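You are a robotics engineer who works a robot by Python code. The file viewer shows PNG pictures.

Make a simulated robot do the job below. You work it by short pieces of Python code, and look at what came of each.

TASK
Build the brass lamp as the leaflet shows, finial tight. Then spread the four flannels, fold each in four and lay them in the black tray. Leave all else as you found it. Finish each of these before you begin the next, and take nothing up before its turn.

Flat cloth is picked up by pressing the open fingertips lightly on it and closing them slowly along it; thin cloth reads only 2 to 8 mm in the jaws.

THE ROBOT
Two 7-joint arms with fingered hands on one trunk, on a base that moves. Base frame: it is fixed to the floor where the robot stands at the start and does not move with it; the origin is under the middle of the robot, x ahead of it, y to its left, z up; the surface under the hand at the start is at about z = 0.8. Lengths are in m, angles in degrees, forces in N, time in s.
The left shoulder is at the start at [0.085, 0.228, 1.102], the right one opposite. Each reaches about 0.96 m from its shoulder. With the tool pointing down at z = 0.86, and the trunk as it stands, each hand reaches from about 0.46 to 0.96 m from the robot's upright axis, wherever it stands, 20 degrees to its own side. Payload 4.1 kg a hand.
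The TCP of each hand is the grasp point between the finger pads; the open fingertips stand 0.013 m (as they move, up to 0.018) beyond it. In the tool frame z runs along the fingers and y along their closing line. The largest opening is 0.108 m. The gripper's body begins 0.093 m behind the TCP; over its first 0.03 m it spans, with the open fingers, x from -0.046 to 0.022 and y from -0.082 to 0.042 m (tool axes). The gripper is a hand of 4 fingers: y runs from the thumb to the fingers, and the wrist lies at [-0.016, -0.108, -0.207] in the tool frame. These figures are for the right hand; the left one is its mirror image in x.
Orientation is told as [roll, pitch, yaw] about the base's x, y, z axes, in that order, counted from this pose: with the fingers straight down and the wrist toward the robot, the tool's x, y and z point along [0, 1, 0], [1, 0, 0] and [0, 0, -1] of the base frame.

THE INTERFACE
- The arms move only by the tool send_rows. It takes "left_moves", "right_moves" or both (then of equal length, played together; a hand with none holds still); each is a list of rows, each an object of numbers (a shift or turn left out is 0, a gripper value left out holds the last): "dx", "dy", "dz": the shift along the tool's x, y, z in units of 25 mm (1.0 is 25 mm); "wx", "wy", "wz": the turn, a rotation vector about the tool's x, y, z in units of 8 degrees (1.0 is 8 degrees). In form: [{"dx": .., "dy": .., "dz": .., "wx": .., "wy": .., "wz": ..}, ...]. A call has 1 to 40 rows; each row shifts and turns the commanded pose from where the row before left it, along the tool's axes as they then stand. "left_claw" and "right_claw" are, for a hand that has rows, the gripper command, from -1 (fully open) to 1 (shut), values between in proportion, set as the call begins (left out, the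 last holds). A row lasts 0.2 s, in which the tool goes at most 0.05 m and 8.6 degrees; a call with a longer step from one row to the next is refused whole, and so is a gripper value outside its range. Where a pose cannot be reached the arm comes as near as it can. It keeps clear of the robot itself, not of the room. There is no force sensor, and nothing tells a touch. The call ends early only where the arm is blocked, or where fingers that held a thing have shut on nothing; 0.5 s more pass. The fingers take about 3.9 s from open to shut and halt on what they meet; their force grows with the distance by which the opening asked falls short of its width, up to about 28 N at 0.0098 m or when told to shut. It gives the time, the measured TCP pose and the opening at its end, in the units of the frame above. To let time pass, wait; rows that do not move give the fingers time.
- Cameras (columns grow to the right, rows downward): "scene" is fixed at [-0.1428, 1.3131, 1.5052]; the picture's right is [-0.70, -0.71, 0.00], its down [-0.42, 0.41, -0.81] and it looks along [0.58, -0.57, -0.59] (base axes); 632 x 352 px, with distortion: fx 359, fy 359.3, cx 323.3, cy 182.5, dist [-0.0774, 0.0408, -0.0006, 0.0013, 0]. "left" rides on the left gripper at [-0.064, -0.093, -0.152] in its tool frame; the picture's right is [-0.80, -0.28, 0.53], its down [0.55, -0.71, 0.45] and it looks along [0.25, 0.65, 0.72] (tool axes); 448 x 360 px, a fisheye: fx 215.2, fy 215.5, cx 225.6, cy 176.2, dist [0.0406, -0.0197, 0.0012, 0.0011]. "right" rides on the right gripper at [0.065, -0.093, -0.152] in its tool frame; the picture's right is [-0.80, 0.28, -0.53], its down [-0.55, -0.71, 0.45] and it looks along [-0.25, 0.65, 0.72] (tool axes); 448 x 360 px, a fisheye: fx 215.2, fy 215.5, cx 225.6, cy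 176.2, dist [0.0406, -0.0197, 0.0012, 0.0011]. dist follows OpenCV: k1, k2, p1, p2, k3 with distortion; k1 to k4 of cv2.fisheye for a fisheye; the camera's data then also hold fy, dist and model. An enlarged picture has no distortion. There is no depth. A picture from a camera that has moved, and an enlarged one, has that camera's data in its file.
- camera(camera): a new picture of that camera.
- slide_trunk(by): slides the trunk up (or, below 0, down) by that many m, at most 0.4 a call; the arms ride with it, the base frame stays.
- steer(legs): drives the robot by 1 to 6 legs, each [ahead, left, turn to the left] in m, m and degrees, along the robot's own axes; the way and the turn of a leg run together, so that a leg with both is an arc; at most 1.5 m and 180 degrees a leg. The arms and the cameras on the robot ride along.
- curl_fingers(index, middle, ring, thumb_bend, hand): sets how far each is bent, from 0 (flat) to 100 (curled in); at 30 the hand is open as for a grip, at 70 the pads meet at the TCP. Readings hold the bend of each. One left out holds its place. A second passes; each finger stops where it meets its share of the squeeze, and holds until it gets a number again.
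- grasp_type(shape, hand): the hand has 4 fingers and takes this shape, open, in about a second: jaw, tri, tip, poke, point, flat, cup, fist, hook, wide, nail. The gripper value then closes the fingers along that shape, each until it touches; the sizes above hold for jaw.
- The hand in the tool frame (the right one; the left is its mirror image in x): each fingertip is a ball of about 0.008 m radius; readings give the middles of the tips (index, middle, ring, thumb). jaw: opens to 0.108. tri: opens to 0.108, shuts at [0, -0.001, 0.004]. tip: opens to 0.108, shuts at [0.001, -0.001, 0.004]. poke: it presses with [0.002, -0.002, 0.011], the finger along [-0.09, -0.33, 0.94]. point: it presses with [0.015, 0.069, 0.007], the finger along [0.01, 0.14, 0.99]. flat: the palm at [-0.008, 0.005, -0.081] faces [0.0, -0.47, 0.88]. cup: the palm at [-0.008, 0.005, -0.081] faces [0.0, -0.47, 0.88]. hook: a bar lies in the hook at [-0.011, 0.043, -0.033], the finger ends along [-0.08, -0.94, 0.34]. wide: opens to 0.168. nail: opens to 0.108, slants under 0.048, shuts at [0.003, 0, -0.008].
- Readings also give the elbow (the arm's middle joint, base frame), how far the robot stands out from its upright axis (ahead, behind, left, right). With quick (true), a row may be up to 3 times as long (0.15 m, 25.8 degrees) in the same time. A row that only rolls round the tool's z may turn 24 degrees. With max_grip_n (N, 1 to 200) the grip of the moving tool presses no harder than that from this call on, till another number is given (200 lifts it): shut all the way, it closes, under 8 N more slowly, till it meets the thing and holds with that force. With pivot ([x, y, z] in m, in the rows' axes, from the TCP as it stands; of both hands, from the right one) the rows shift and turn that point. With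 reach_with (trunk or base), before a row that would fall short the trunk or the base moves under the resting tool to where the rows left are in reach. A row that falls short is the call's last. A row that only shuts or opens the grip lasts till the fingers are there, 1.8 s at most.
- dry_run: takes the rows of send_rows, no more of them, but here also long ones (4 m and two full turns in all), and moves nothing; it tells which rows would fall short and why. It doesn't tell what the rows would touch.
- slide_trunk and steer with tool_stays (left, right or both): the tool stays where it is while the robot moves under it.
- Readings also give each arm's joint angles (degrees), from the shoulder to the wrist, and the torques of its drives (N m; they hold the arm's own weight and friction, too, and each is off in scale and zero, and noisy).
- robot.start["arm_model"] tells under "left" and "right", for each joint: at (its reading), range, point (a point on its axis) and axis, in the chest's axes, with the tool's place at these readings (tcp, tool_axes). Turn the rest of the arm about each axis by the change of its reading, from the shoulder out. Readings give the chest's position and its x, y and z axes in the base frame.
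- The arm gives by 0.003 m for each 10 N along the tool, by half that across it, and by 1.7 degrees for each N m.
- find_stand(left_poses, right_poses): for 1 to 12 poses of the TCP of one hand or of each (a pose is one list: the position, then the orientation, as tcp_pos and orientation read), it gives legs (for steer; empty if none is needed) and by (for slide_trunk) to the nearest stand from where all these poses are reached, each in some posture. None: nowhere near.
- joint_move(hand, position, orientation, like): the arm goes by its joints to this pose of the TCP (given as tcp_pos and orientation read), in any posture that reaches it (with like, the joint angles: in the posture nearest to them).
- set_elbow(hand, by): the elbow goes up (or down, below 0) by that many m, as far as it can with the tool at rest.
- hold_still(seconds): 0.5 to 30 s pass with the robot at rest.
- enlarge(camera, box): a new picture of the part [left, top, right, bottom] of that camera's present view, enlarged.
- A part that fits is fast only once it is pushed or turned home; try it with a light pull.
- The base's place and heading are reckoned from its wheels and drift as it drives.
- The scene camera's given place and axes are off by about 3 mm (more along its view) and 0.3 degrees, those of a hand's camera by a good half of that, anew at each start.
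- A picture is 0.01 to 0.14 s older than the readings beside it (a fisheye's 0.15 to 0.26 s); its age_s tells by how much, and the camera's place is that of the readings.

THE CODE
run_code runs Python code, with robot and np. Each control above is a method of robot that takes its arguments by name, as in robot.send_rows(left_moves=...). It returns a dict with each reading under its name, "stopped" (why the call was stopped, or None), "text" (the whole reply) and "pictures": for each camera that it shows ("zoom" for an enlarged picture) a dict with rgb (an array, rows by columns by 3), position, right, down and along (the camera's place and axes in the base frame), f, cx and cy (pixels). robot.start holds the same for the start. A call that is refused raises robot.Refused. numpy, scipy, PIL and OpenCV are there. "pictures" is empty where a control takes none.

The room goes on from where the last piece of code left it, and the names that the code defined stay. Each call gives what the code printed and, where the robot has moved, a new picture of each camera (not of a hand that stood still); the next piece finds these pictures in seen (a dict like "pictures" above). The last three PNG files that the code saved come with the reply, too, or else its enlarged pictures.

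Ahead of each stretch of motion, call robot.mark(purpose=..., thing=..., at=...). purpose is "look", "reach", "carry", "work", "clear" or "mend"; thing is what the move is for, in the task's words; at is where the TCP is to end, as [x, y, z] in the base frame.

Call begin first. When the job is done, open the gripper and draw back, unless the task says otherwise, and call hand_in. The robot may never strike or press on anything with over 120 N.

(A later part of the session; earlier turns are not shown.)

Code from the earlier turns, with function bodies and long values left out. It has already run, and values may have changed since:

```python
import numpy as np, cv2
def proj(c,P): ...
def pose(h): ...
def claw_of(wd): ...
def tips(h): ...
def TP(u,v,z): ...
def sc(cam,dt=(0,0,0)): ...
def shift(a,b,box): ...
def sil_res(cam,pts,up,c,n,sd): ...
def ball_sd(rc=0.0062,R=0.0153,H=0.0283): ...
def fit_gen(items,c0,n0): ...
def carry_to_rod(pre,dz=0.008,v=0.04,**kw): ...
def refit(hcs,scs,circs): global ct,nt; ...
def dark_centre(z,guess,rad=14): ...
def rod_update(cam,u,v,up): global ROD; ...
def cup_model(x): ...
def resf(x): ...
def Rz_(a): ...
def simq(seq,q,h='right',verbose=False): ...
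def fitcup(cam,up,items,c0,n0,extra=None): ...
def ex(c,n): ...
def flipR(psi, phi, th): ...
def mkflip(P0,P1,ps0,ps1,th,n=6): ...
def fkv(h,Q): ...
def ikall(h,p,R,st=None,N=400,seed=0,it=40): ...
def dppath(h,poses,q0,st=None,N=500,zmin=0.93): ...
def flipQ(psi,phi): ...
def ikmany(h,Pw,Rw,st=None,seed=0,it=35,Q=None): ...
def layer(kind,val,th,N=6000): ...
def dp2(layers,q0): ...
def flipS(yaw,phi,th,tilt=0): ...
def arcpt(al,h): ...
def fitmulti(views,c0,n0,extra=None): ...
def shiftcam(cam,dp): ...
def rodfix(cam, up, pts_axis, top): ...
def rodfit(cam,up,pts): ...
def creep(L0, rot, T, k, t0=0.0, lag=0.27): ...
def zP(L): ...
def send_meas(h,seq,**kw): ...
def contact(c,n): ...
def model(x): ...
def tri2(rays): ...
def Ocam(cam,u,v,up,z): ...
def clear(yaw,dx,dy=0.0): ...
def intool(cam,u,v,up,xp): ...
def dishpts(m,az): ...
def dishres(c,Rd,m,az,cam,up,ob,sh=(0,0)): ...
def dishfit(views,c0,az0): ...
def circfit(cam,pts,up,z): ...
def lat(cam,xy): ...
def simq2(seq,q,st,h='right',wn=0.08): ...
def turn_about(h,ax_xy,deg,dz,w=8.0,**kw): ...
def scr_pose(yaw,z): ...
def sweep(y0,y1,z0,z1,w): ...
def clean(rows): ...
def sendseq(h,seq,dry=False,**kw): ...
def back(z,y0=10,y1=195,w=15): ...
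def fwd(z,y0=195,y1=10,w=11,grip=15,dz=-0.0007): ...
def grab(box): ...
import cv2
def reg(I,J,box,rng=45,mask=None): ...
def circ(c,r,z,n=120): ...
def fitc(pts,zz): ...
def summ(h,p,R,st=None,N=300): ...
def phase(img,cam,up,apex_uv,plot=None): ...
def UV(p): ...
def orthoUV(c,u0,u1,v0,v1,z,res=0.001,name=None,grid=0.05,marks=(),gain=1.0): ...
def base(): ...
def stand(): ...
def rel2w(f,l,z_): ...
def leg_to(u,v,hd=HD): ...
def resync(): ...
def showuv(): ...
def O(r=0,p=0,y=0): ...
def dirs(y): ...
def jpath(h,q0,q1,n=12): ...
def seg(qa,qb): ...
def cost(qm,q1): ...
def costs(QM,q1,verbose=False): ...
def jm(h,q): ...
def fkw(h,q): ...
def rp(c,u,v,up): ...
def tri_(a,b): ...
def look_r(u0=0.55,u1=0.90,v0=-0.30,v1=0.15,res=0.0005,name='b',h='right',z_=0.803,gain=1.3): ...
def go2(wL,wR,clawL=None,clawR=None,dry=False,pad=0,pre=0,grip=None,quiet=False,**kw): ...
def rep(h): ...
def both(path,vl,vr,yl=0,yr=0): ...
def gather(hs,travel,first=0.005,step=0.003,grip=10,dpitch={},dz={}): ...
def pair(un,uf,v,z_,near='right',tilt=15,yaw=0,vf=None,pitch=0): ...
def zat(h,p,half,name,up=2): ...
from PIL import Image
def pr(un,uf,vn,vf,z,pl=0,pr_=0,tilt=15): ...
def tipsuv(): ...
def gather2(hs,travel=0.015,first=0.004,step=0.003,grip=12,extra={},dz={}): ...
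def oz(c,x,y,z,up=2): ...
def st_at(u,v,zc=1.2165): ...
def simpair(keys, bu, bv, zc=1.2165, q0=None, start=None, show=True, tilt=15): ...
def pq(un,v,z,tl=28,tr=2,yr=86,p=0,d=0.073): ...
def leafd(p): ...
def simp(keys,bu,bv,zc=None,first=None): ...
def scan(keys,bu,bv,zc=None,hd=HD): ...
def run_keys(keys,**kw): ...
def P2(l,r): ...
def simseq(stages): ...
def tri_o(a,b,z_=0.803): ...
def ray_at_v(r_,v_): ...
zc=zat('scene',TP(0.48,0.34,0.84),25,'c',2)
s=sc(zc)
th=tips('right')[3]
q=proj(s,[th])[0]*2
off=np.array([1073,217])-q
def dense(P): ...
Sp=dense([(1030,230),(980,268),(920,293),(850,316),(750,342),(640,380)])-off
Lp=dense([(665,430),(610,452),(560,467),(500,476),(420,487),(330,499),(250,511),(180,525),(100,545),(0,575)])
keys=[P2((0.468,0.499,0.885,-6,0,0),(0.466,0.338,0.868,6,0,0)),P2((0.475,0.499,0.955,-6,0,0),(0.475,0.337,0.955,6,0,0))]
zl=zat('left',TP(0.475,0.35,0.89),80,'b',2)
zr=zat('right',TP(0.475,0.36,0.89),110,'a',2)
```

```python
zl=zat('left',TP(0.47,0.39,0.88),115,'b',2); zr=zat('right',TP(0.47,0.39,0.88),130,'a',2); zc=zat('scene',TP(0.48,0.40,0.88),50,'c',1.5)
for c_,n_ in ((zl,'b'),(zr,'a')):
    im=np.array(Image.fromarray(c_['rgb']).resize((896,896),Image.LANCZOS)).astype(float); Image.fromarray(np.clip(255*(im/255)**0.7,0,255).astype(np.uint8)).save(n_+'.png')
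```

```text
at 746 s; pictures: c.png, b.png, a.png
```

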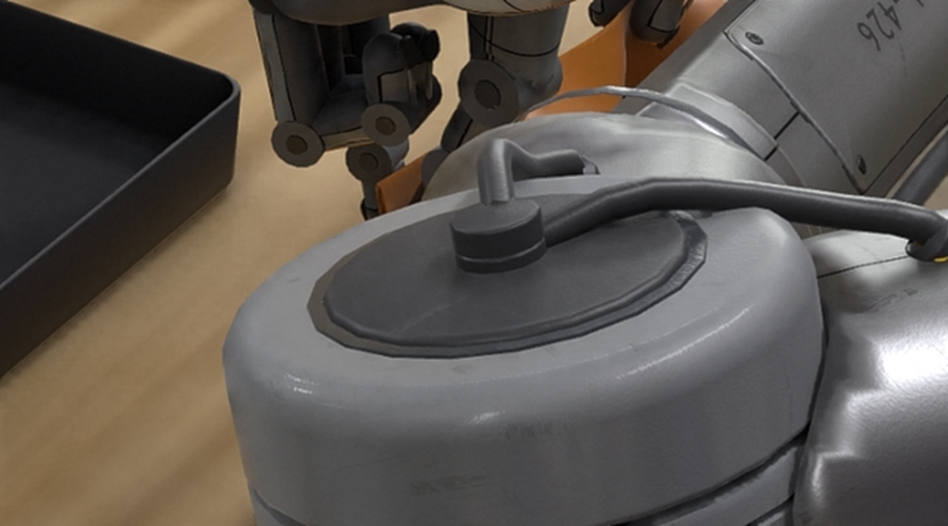

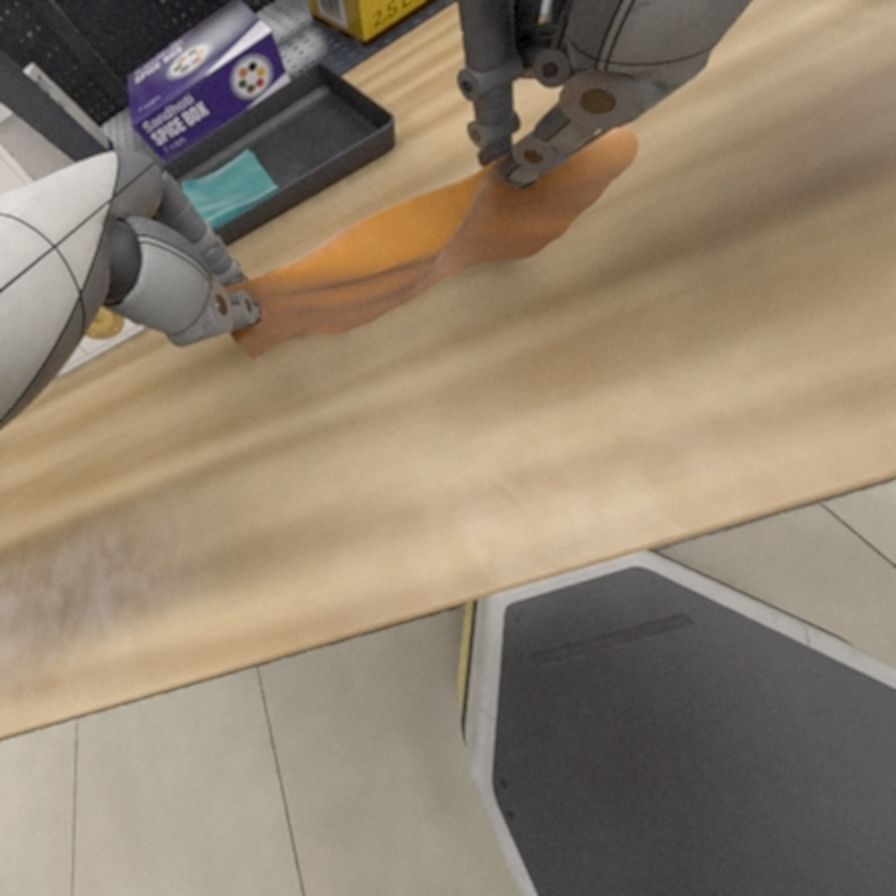

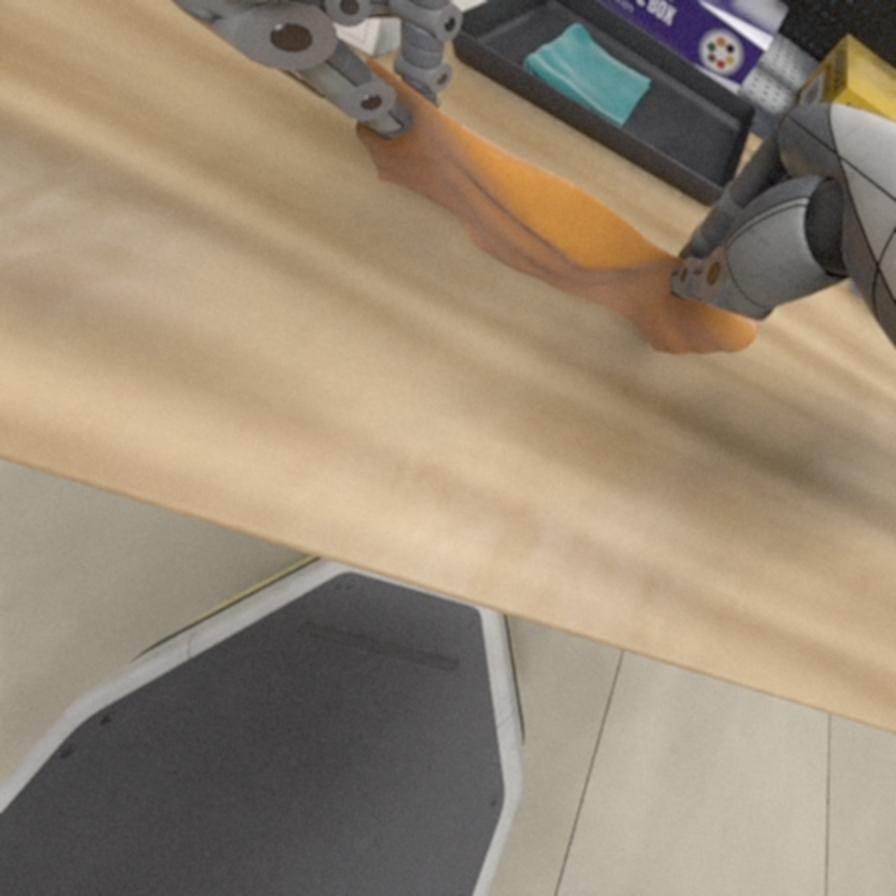

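```python
print('left corner',tri_(rp(zl,253,356,2),rp(zr,380,180,2)))
print('mid',tri_(rp(zl,340,333,2),rp(zr,478,246,2)))
print('right low',tri_(rp(zl,522,257,2),rp(zr,658,349,2)))
print('right end top',tri_(rp(zl,638,145,2),rp(zr,756,333,2)))
print('bulge',tri_(rp(zl,370,218,2),rp(zr,585,192,2)))
```

```text
left corner (array([0.4677, 0.5293, 0.8711]), np.float64(1.5))
mid (array([0.46  , 0.4604, 0.8577]), np.float64(0.4))
right low (array([0.47  , 0.2933, 0.7885]), np.float64(0.4))
right end top (array([0.4633, 0.2733, 0.9216]), np.float64(4.8))
bulge (array([0.4817, 0.4096, 0.95  ]), np.float64(0.8))
at 746 s; pictures: none, as the robot has not moved
```

```python
robot.mark(purpose='work',thing='orange flannel',at=list(map(float,TP(0.45,0.337,0.858))))
keys=[P2((0.53,0.499,0.965,-6,0,0),(0.53,0.337,0.99,6,0,0)),P2((0.575,0.499,0.945,-6,0,0),(0.575,0.337,0.975,6,0,0)),P2((0.565,0.499,0.915,-6,-3,0),(0.565,0.337,0.945,6,0,0)),
      P2((0.525,0.499,0.893,-6,-10,0),(0.525,0.337,0.922,6,0,0)),P2((0.445,0.499,0.832,-6,-20,0),(0.445,0.337,0.86,6,0,0))]
if run_keys(keys,dry=True,v=0.018,blend=0.015):
    run_keys(keys,v=0.018,blend=0.015)
    zl=zat('left',TP(0.49,0.39,0.82),110,'b',2); zr=zat('right',TP(0.49,0.38,0.82),130,'a',2); zc=zat('scene',TP(0.50,0.40,0.82),45,'c',1.5)
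```

```text
18 rows: every row is in reach
t 750.5 left [0.4441 0.4977 0.8317] [ -6.  -20.2  -0.1] err [-0.9 -1.3 -0.3] w 0.0 tq [12.95, 8.48, 7.0, 6.8] el [0.2  0.86 1.02]
     tip y [0.0061, -0.0023, -0.0043, -0.0094] z [0.8298 0.8894 0.894  0.8255]
t 750.5 right [0.4442 0.3365 0.8593] [ 6.1 -0.1  0.1] err [-0.8 -0.5 -0.7] w 0.0 tq [18.79, 4.25, 8.82, 2.52] el [ 0.34 -0.04  1.13]
     tip y [0.0043, -0.0015, -0.0053, -0.0103] z [0.8555 0.9217 0.9271 0.8555]
at 751 s; pictures: scene, right, left, b.png, a.png, c.png
```

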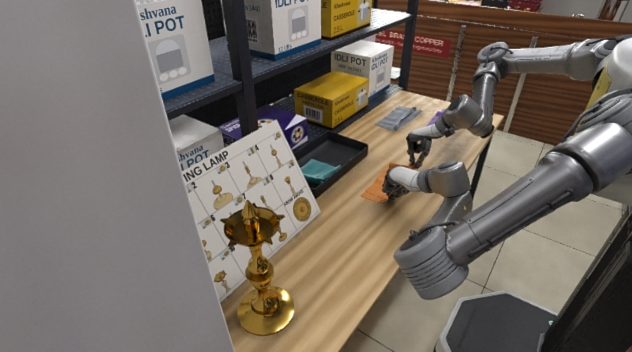

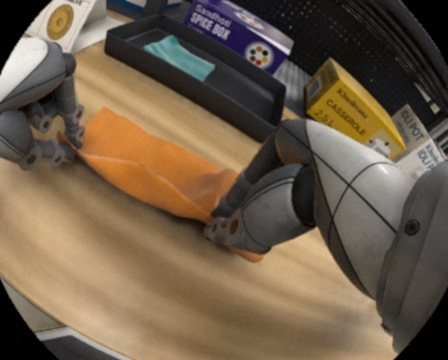

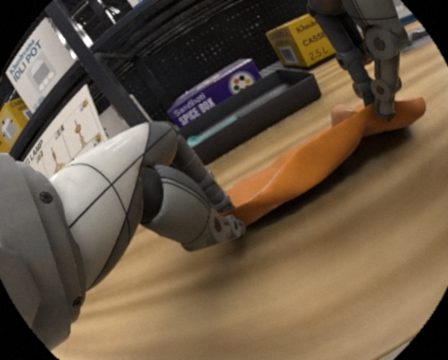

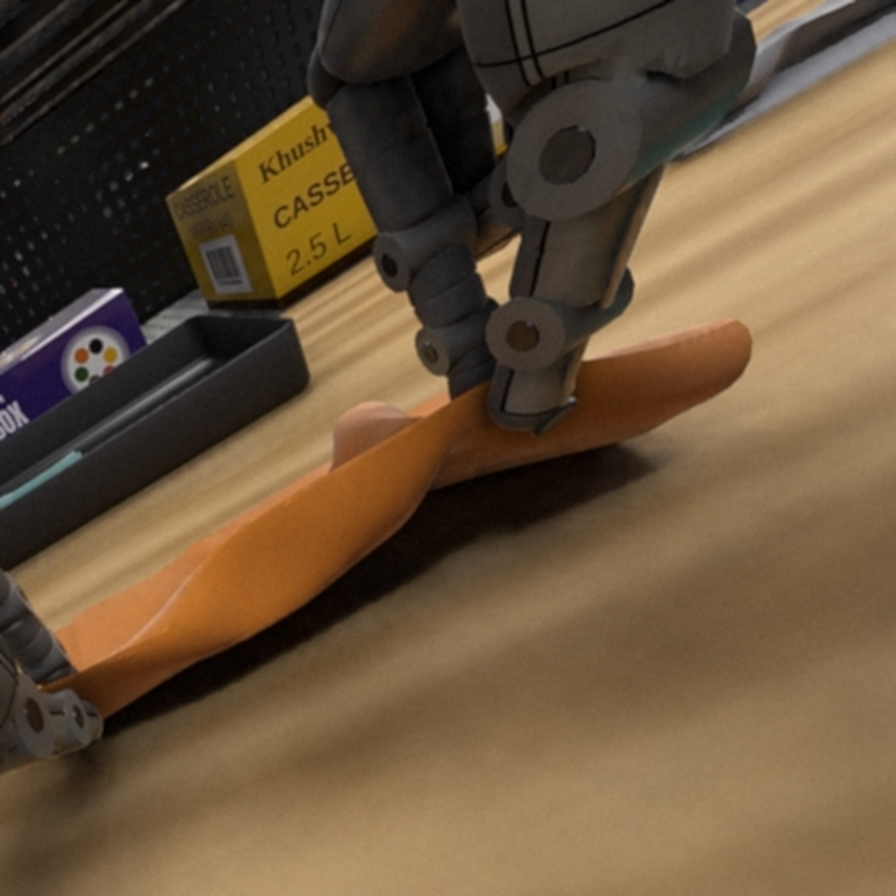

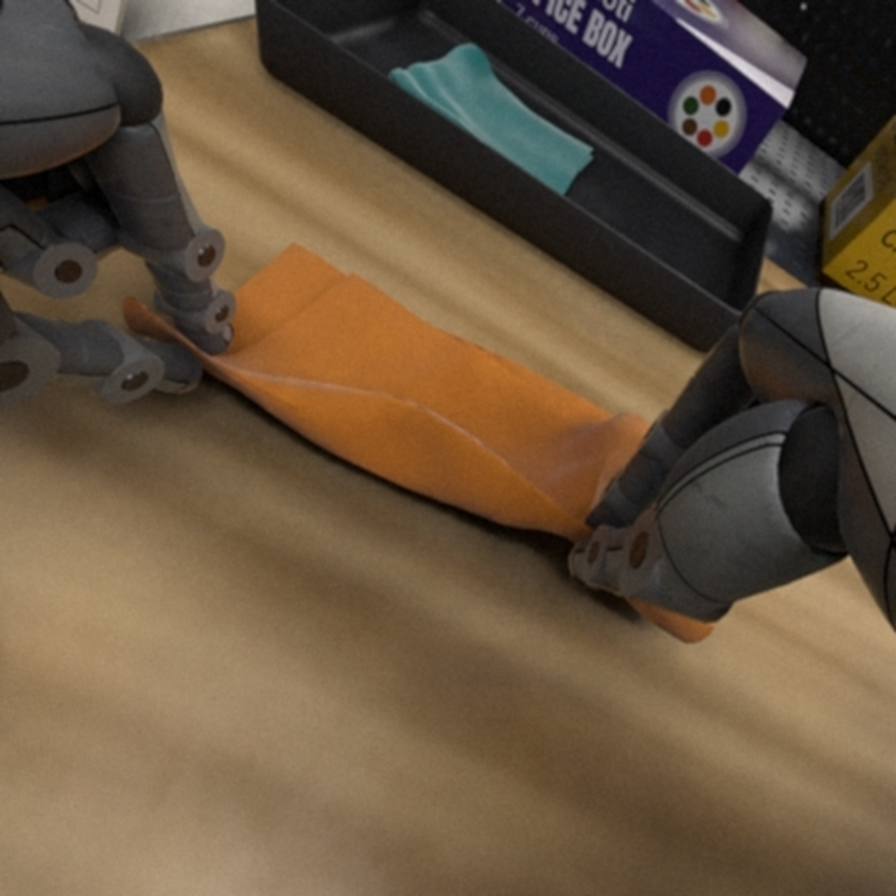

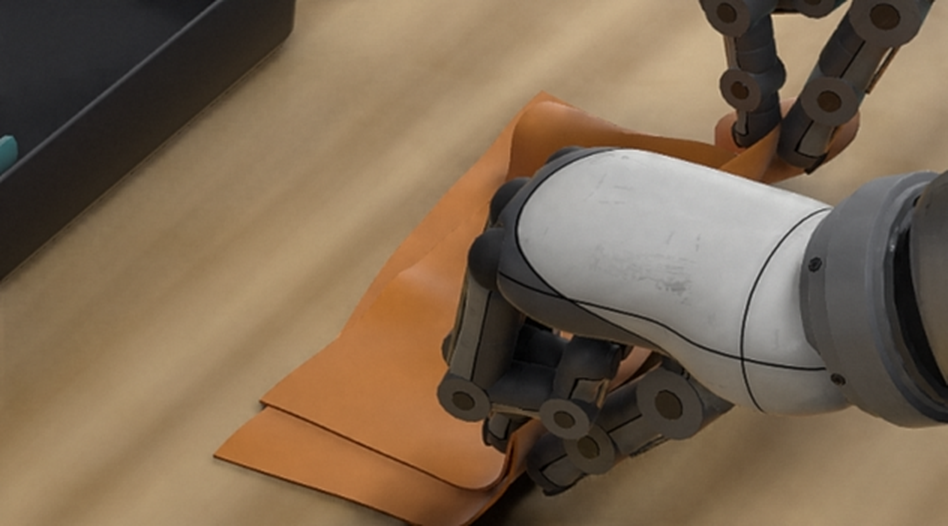

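```python
s=sc(zc,dt=tuple(TP(0.005,0.004,0.004)))
orthoUV(s,0.40,0.62,0.22,0.58,0.803,0.0004,'c',gain=1.2)
look_r(0.40,0.62,0.22,0.58,name='a',h='right',z_=0.803,res=0.0004,gain=1.1)
zc2=zat('scene',TP(0.53,0.33,0.82),22,'b',2)
```

```text
at 751 s; pictures: c.png, a.png, b.png
```

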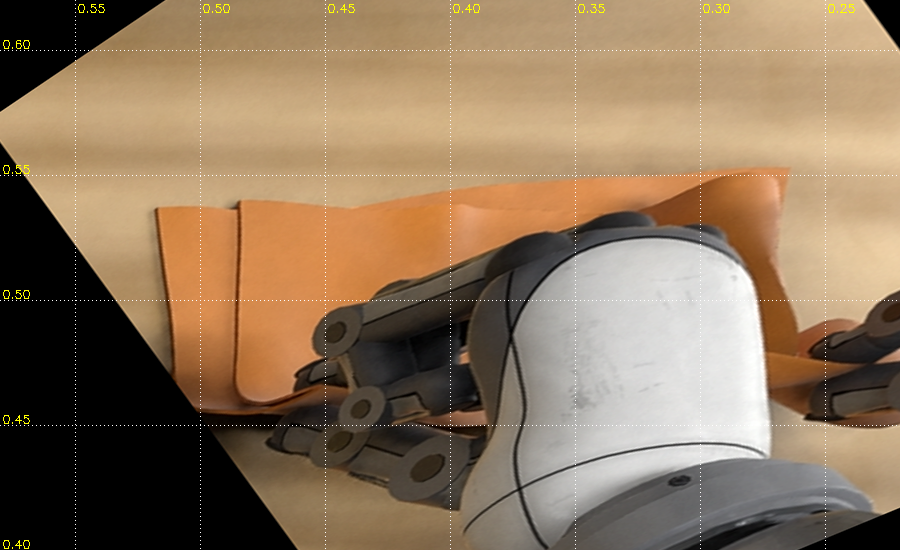

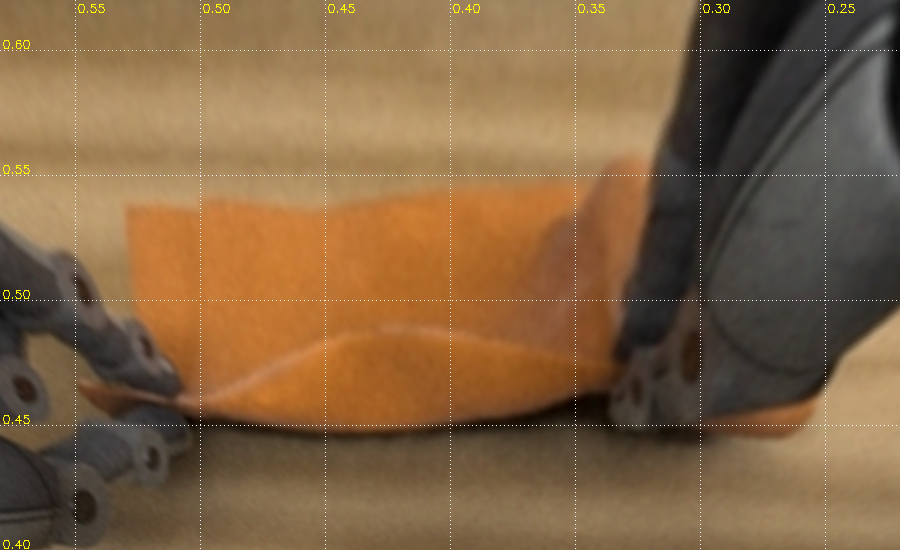

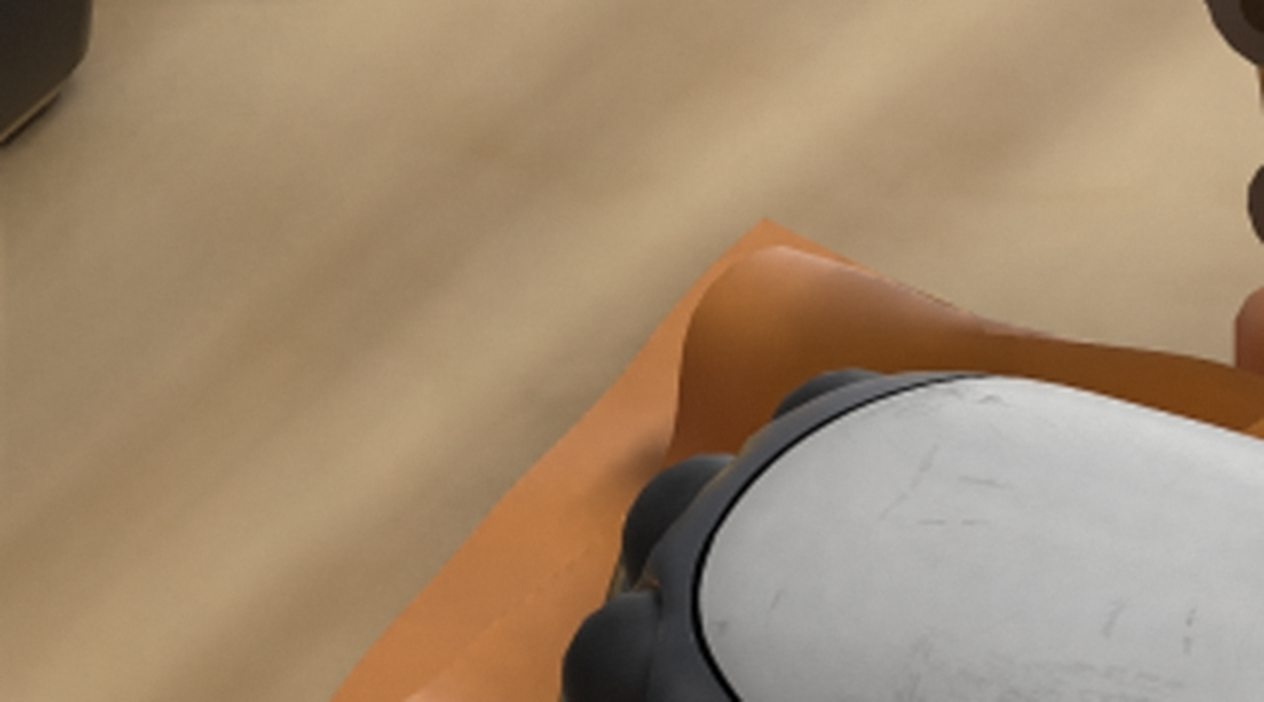

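```python
keys=[P2((0.438,0.50,0.826,-6,-22,0),(0.436,0.334,0.838,6,0,0)),P2((0.436,0.50,0.824,-6,-22,0),(0.446,0.332,0.824,6,5,0))]
run_keys(keys,v=0.008,blend=0.006)
zc=zat('scene',TP(0.50,0.40,0.82),45,None); s=sc(zc,dt=tuple(TP(0.005,0.004,0.004)))
orthoUV(s,0.40,0.62,0.22,0.58,0.803,0.0004,'c',gain=1.2)
zl=zat('left',TP(0.46,0.36,0.82),90,'b',2); zr=zat('right',TP(0.48,0.37,0.82),130,'a',2)
```

```text
t 752.6 left [0.435  0.4996 0.8238] [ -5.8 -22.   -0.1] err [-1.  -0.4 -0.2] w 0.0 tq [12.37, 7.86, 7.27, 7.04] el [0.19 0.86 1.01]
     tip y [0.0061, -0.0023, -0.0043, -0.0094] z [0.8221 0.8808 0.8853 0.8173]
t 752.6 right [0.4449 0.3315 0.8234] [6.2 4.8 0.1] err [-1.1 -0.5 -0.6] w 0.0 tq [18.79, 4.81, 9.31, 2.34] el [ 0.33 -0.04  1.12]
     tip y [0.0043, -0.0015, -0.0053, -0.0103] z [0.8193 0.8857 0.8914 0.8205]
at 753 s; pictures: scene, right, left, c.png, b.png, a.png
```

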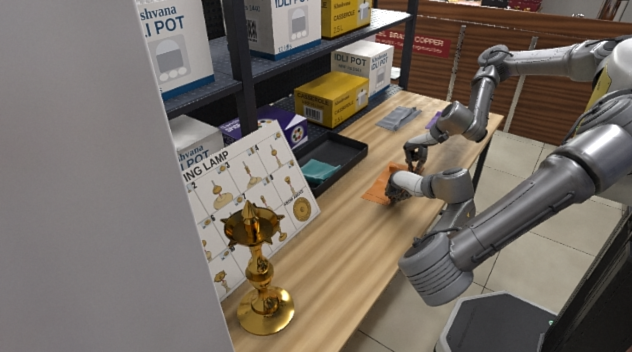

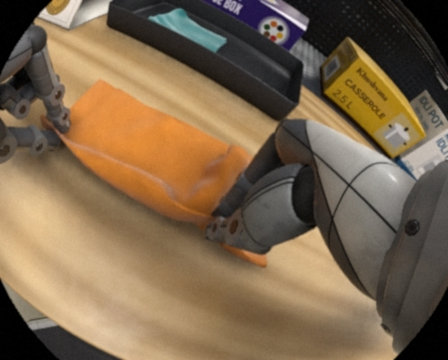

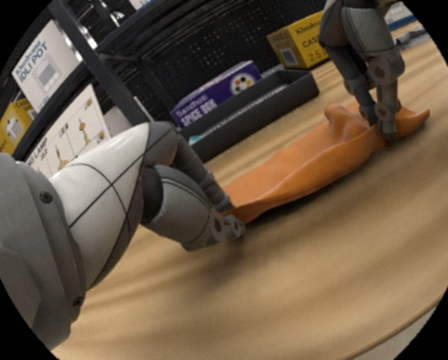

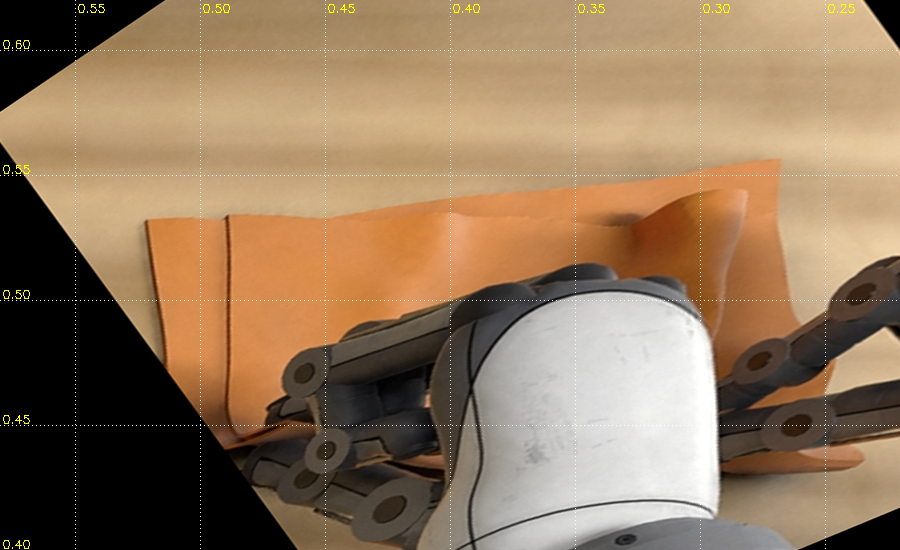

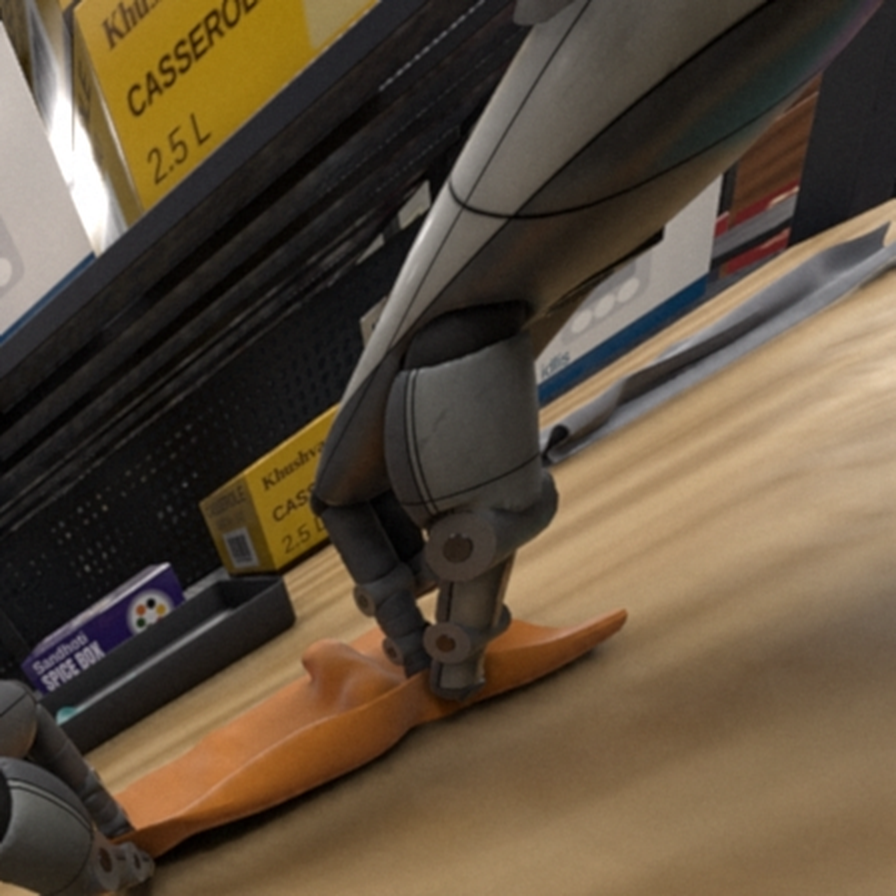

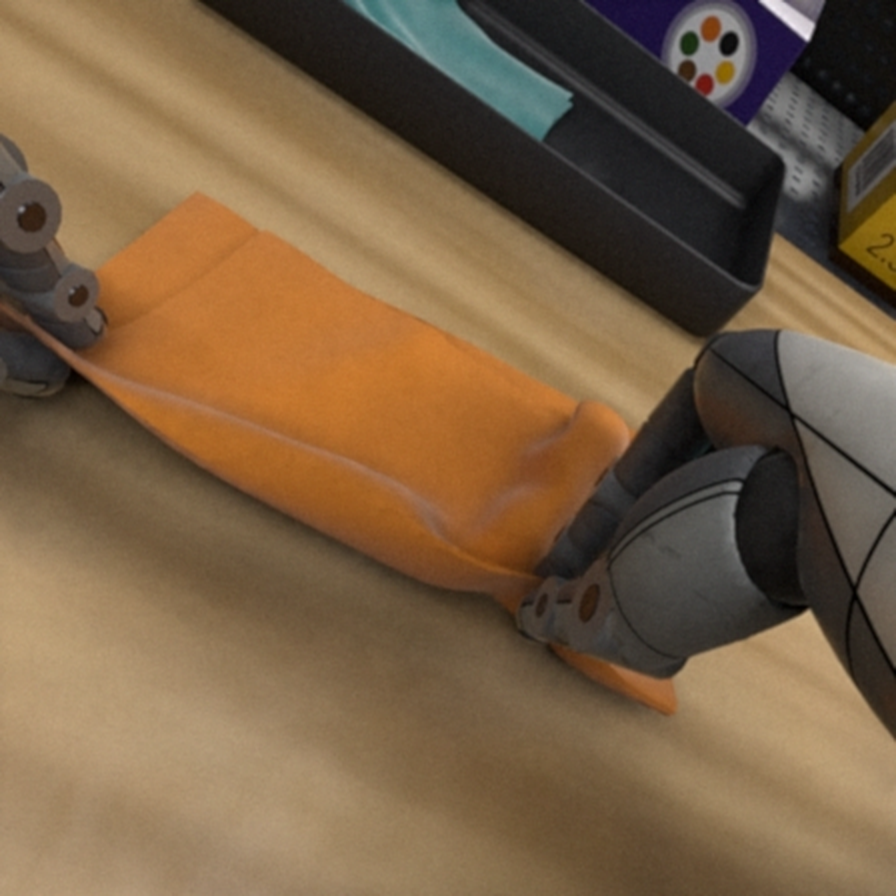

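```python
robot.mark(purpose='clear',thing='orange flannel',at=list(map(float,TP(0.50,0.26,0.885))))
c=claw_of(0.03)
run_keys([P2((0.423,0.50,0.826,-6,-22,0),(0.440,0.332,0.826,6,5,0))],v=0.003,clawL=c,clawR=c,pad=1,quiet=True)
run_keys([P2((0.415,0.505,0.86,-6,-14,0),(0.445,0.325,0.865,6,3,0)),P2((0.49,0.53,0.89,-6,0,0),(0.53,0.255,0.885,6,0,10))],v=0.025,blend=0.015)
zc=zat('scene',TP(0.50,0.40,0.82),45,'c',2)
look_r(0.40,0.62,0.22,0.58,name='a',h='right',z_=0.804,res=0.0004,gain=1.1)
look_r(0.40,0.62,0.22,0.58,name='b',h='left',z_=0.804,res=0.0004,gain=1.1)
```

```text
t 756.5 left [0.4886 0.5287 0.8906] [-5.9  0.1 -0.2] err [-1.4 -1.3  0.6] w 0.0324 tq [16.6, 9.24, 9.17, 3.87] el [0.24 0.88 1.12]
     tip y [0.0237, -0.0045, -0.0075, -0.0239] z [0.887  0.9408 0.9474 0.8878]
t 756.5 right [0.5293 0.2541 0.8844] [ 6.   0.1 10.2] err [-0.7 -0.9 -0.6] w 0.0317 tq [18.81, 5.85, 9.83, 0.06] el [ 0.31 -0.11  1.19]
     tip y [0.0228, -0.0033, -0.0081, -0.0225] z [0.8801 0.9348 0.9407 0.882 ]
at 756 s; pictures: scene, right, left, c.png, a.png, b.png
```

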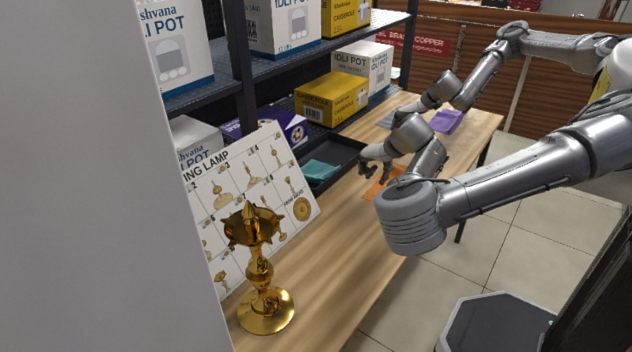

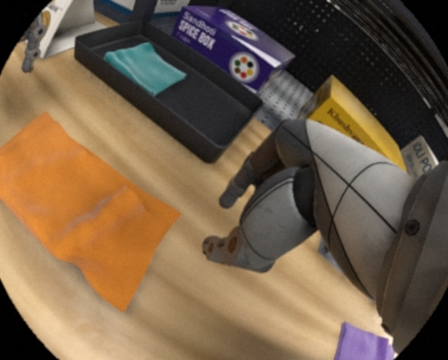

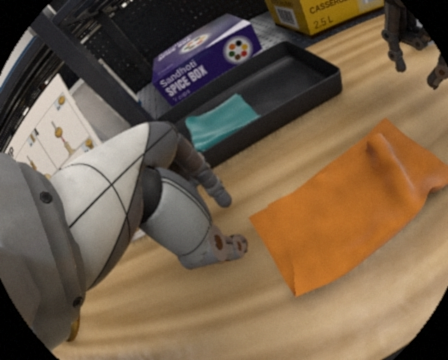

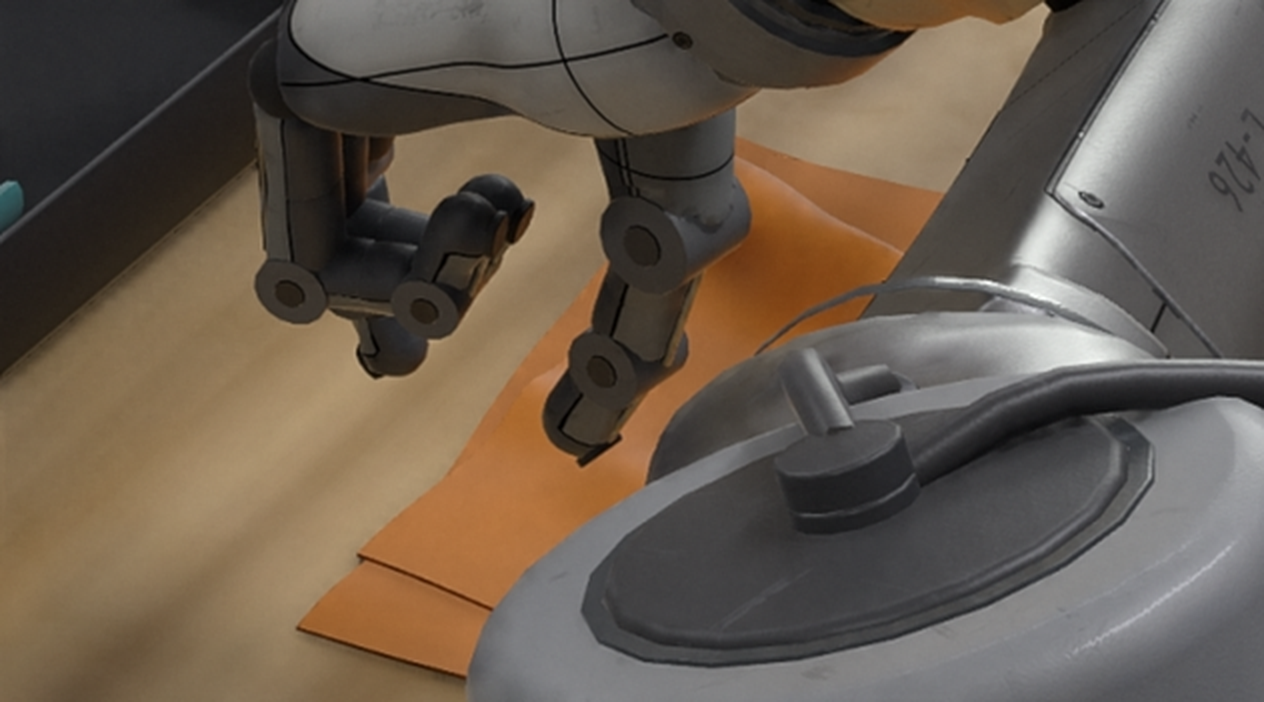

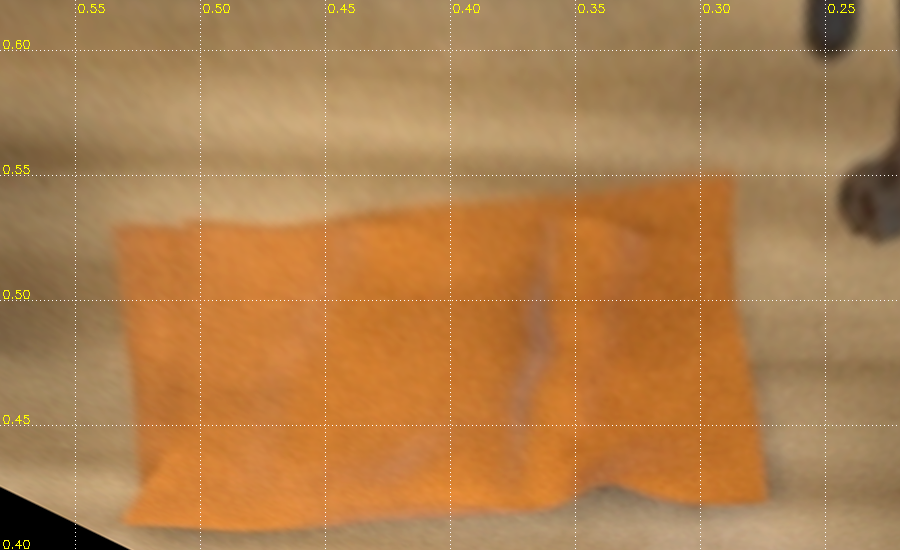

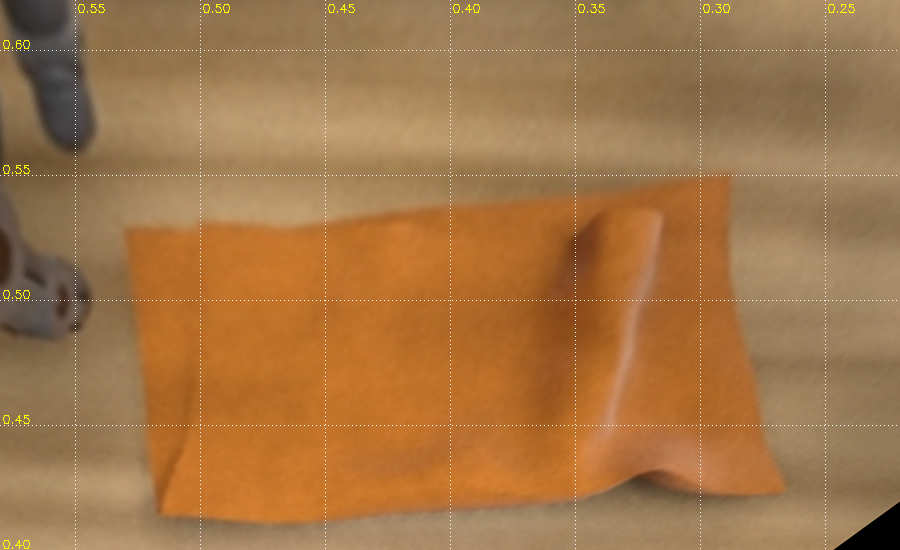

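```python
def enh(z,name,up=2,k=4.0,sig=25):
    im=np.array(Image.fromarray(z['rgb']).resize((z['rgb'].shape[1]*up,z['rgb'].shape[0]*up),Image.LANCZOS)).astype(np.float32)
    g=cv2.GaussianBlur(im.mean(2),(0,0),1.6); m=cv2.GaussianBlur(g,(0,0),sig)
    o=np.clip(0.35*im+ (90+k*(g-m))[...,None],0,255).astype(np.uint8); Image.fromarray(o).save(name+'.png')
zr=zat('right',TP(0.49,0.32,0.81),62,None); enh(zr,'a',k=6)
zl=zat('left',TP(0.49,0.32,0.81),45,None); enh(zl,'b',k=6)
```

```text
at 756 s; pictures: a.png, b.png
```

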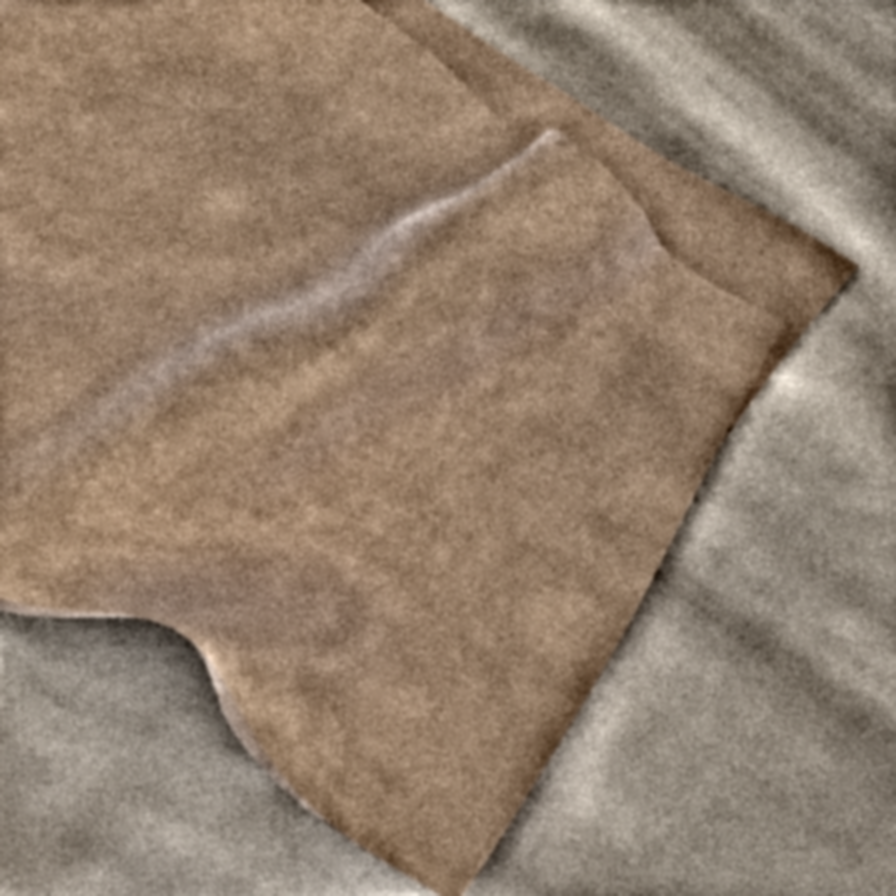

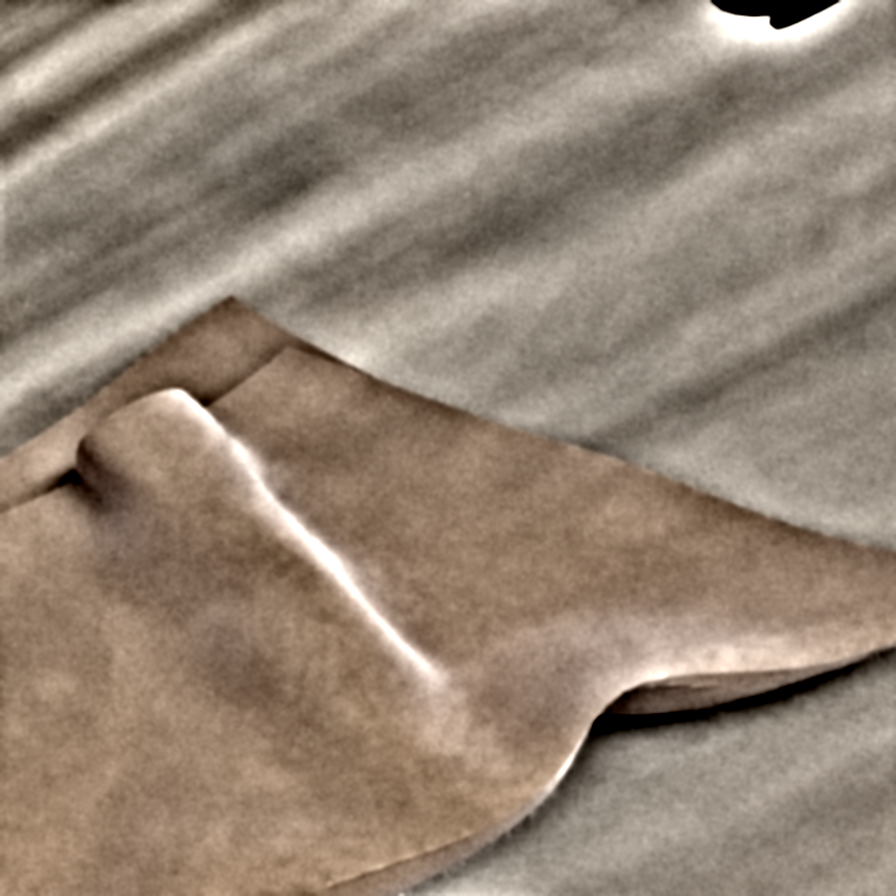

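```python
def tip_tool(h,i):
    p,R=pose(h); return R.T@(tips(h)[i]-p)
def at_tip(h,i,u,v,z,R): return (TP(u,v,z)-R@tip_tool(h,i),R)
RL=O(15,9,-90); RR=O(5,9,88)
Lh=at_tip('left',0,0.515,0.484,0.835,RL); Rh=at_tip('right',0,0.512,0.307,0.835,RR)
print(UV(Lh[0]),UV(Rh[0]))
robot.mark(purpose='mend',thing='orange flannel',at=list(map(float,Lh[0])))
wl=[(TP(0.505,0.525,0.875),O(8,5,-60)),Lh]; wr=[(TP(0.52,0.27,0.875),O(5,5,62)),Rh]
if go2(wl,wr,dry=True,v=0.03,w=8):
    go2(wl,wr,v=0.03,w=8); tipsuv()
    zr=zat('right',TP(0.49,0.40,0.81),100,None); enh(zr,'a',k=4)
    zl=zat('left',TP(0.49,0.44,0.81),100,None); enh(zl,'b',k=4)
```

```text
[0.5144 0.5069 0.8422] [0.5114 0.2852 0.8428]
13 rows: every row is in reach
t 759.5 left [0.5137 0.5063 0.8426] [ 15.4   9.1 -89.9] err [-0.7 -0.6  0.4] w 0.0324 tq [20.48, 8.46, 9.19, 1.26] el [0.31 0.84 1.23]
     tip y [0.0237, -0.0045, -0.0075, -0.0239] z [0.8353 0.8947 0.9077 0.8439]
t 759.5 right [0.5104 0.2841 0.8427] [ 5.2  9.  88.1] err [-1.  -1.1 -0.1] w 0.0317 tq [22.83, 5.46, 9.03, -2.28] el [ 0.36 -0.02  1.26]
     tip y [0.0228, -0.0033, -0.0081, -0.0225] z [0.8349 0.8932 0.9    0.8438]
left index [0.5144 0.4835 0.8353] thumb [0.5151 0.5303 0.8439]
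right index [0.511  0.3059 0.8349] thumb [0.5111 0.2615 0.8438]
at 759 s; pictures: scene, right, left, a.png, b.png
```

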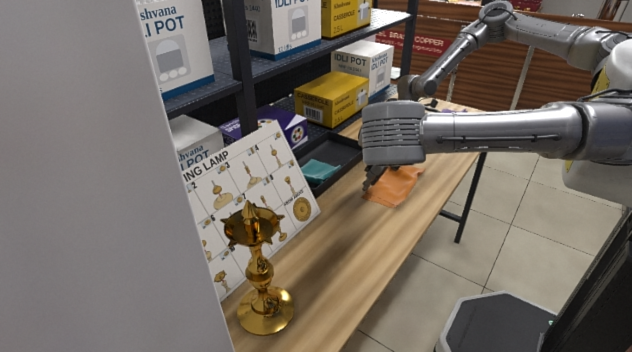

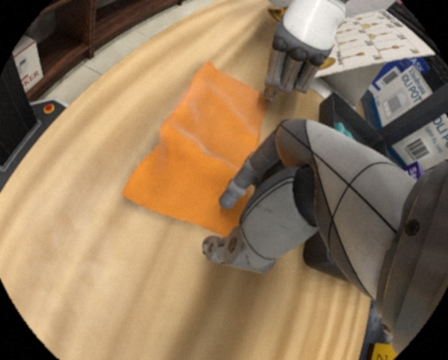

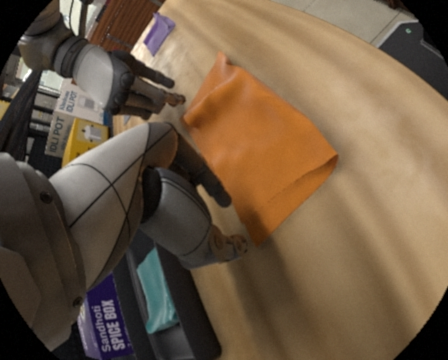

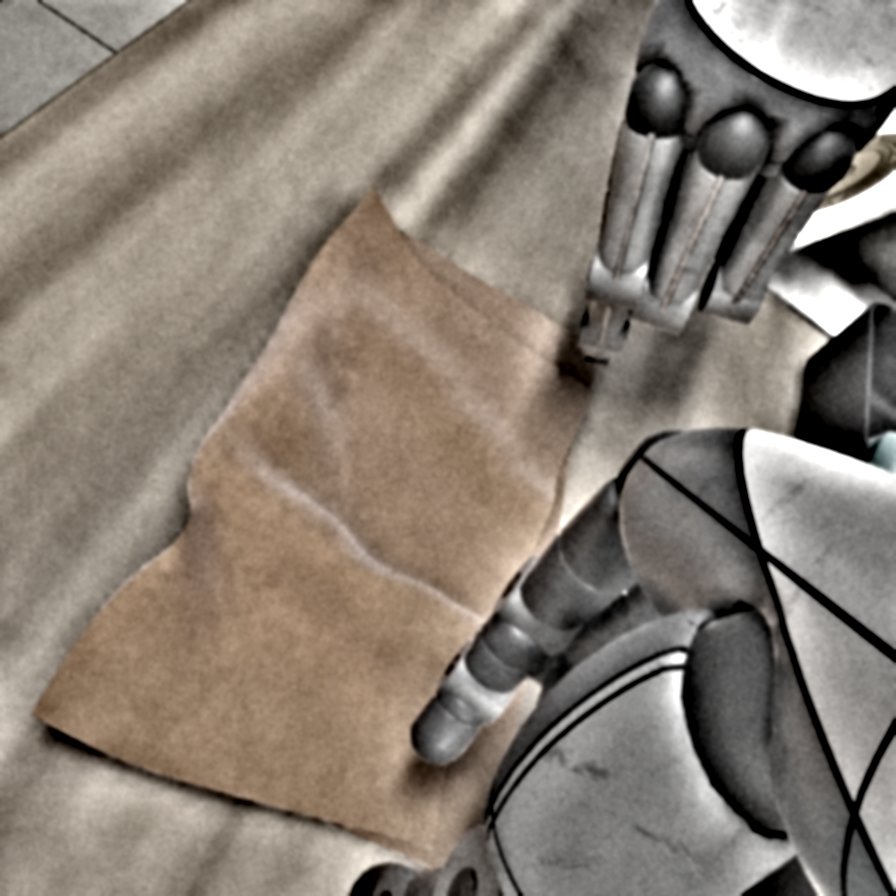

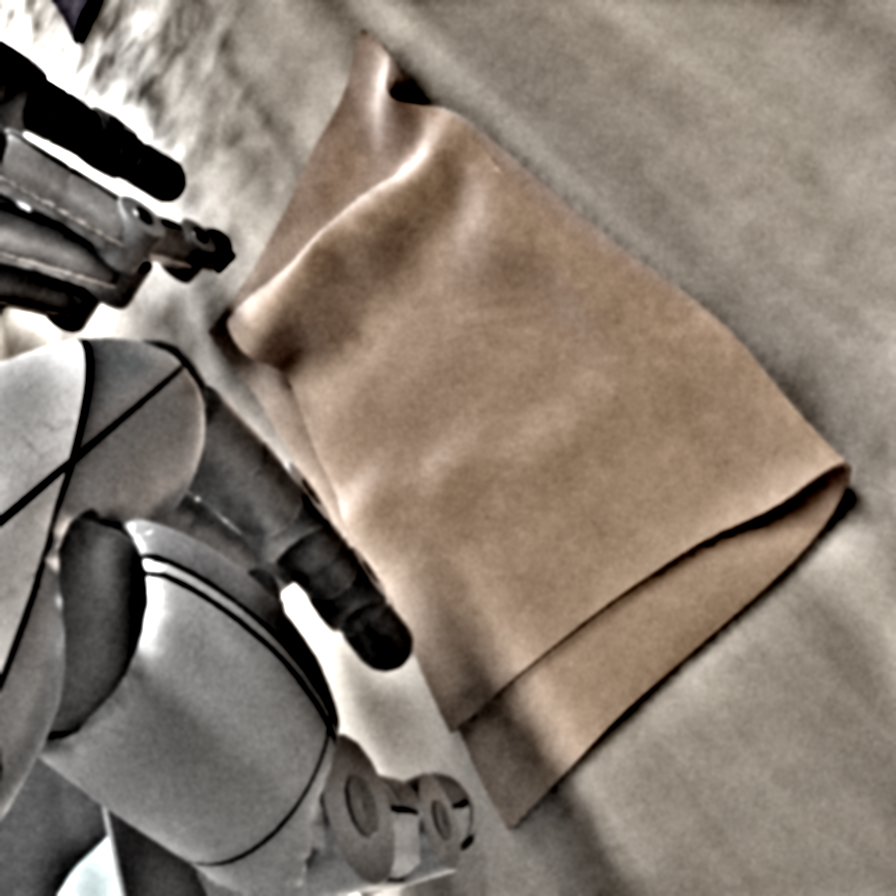

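```python
Lc=at_tip('left',0,0.515,0.486,0.8082,RL); Rc=at_tip('right',0,0.513,0.306,0.8058,RR)
go2([Lc],[Rc],v=0.009); tipsuv()
robot.mark(purpose='mend',thing='orange flannel',at=list(map(float,Lc[0]+TP(-0.002,0.027,0))))
go2([(Lc[0]+TP(-0.002,0.027,0),RL)],None,v=0.005); tipsuv()
zr=zat('right',TP(0.49,0.40,0.81),100,None); enh(zr,'a',k=3)
zl=zat('left',TP(0.49,0.44,0.81),100,None); enh(zl,'b',k=3)
```

```text
t 760.9 left [0.5138 0.5075 0.8174] [ 15.4   8.9 -89.8] err [-0.5 -1.4  2. ] w 0.0325 tq [18.09, 8.94, 6.62, 0.93] el [0.31 0.83 1.21]
     tip y [0.0237, -0.0045, -0.0075, -0.0239] z [0.8102 0.8695 0.8825 0.8186]
t 760.9 right [0.5124 0.2859 0.8171] [ 5.   8.6 88. ] err [-0.   1.7  3.5] w 0.0309 tq [17.52, 6.64, 4.77, -2.59] el [ 0.37 -0.01  1.24]
     tip y [0.0206, -0.0033, -0.0081, -0.0225] z [0.8101 0.8677 0.8745 0.8181]
left index [0.5146 0.4846 0.8102] thumb [0.5152 0.5315 0.8186]
right index [0.5129 0.3056 0.8101] thumb [0.513  0.2632 0.8181]
t 762.7 left [0.5114 0.5326 0.8175] [ 15.3   8.7 -89.9] err [-0.9 -3.3  2.1] w 0.0319 tq [17.32, 9.07, 6.3, 0.66] el [0.3  0.85 1.22]
     tip y [0.0222, -0.0045, -0.0075, -0.0239] z [0.8104 0.8696 0.8826 0.8186]
left index [0.5126 0.5112 0.8104] thumb [0.5128 0.5566 0.8186]
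right index [0.5121 0.3065 0.8106] thumb [0.513  0.2625 0.8187]
at 763 s; pictures: scene, right, left, a.png, b.png
```

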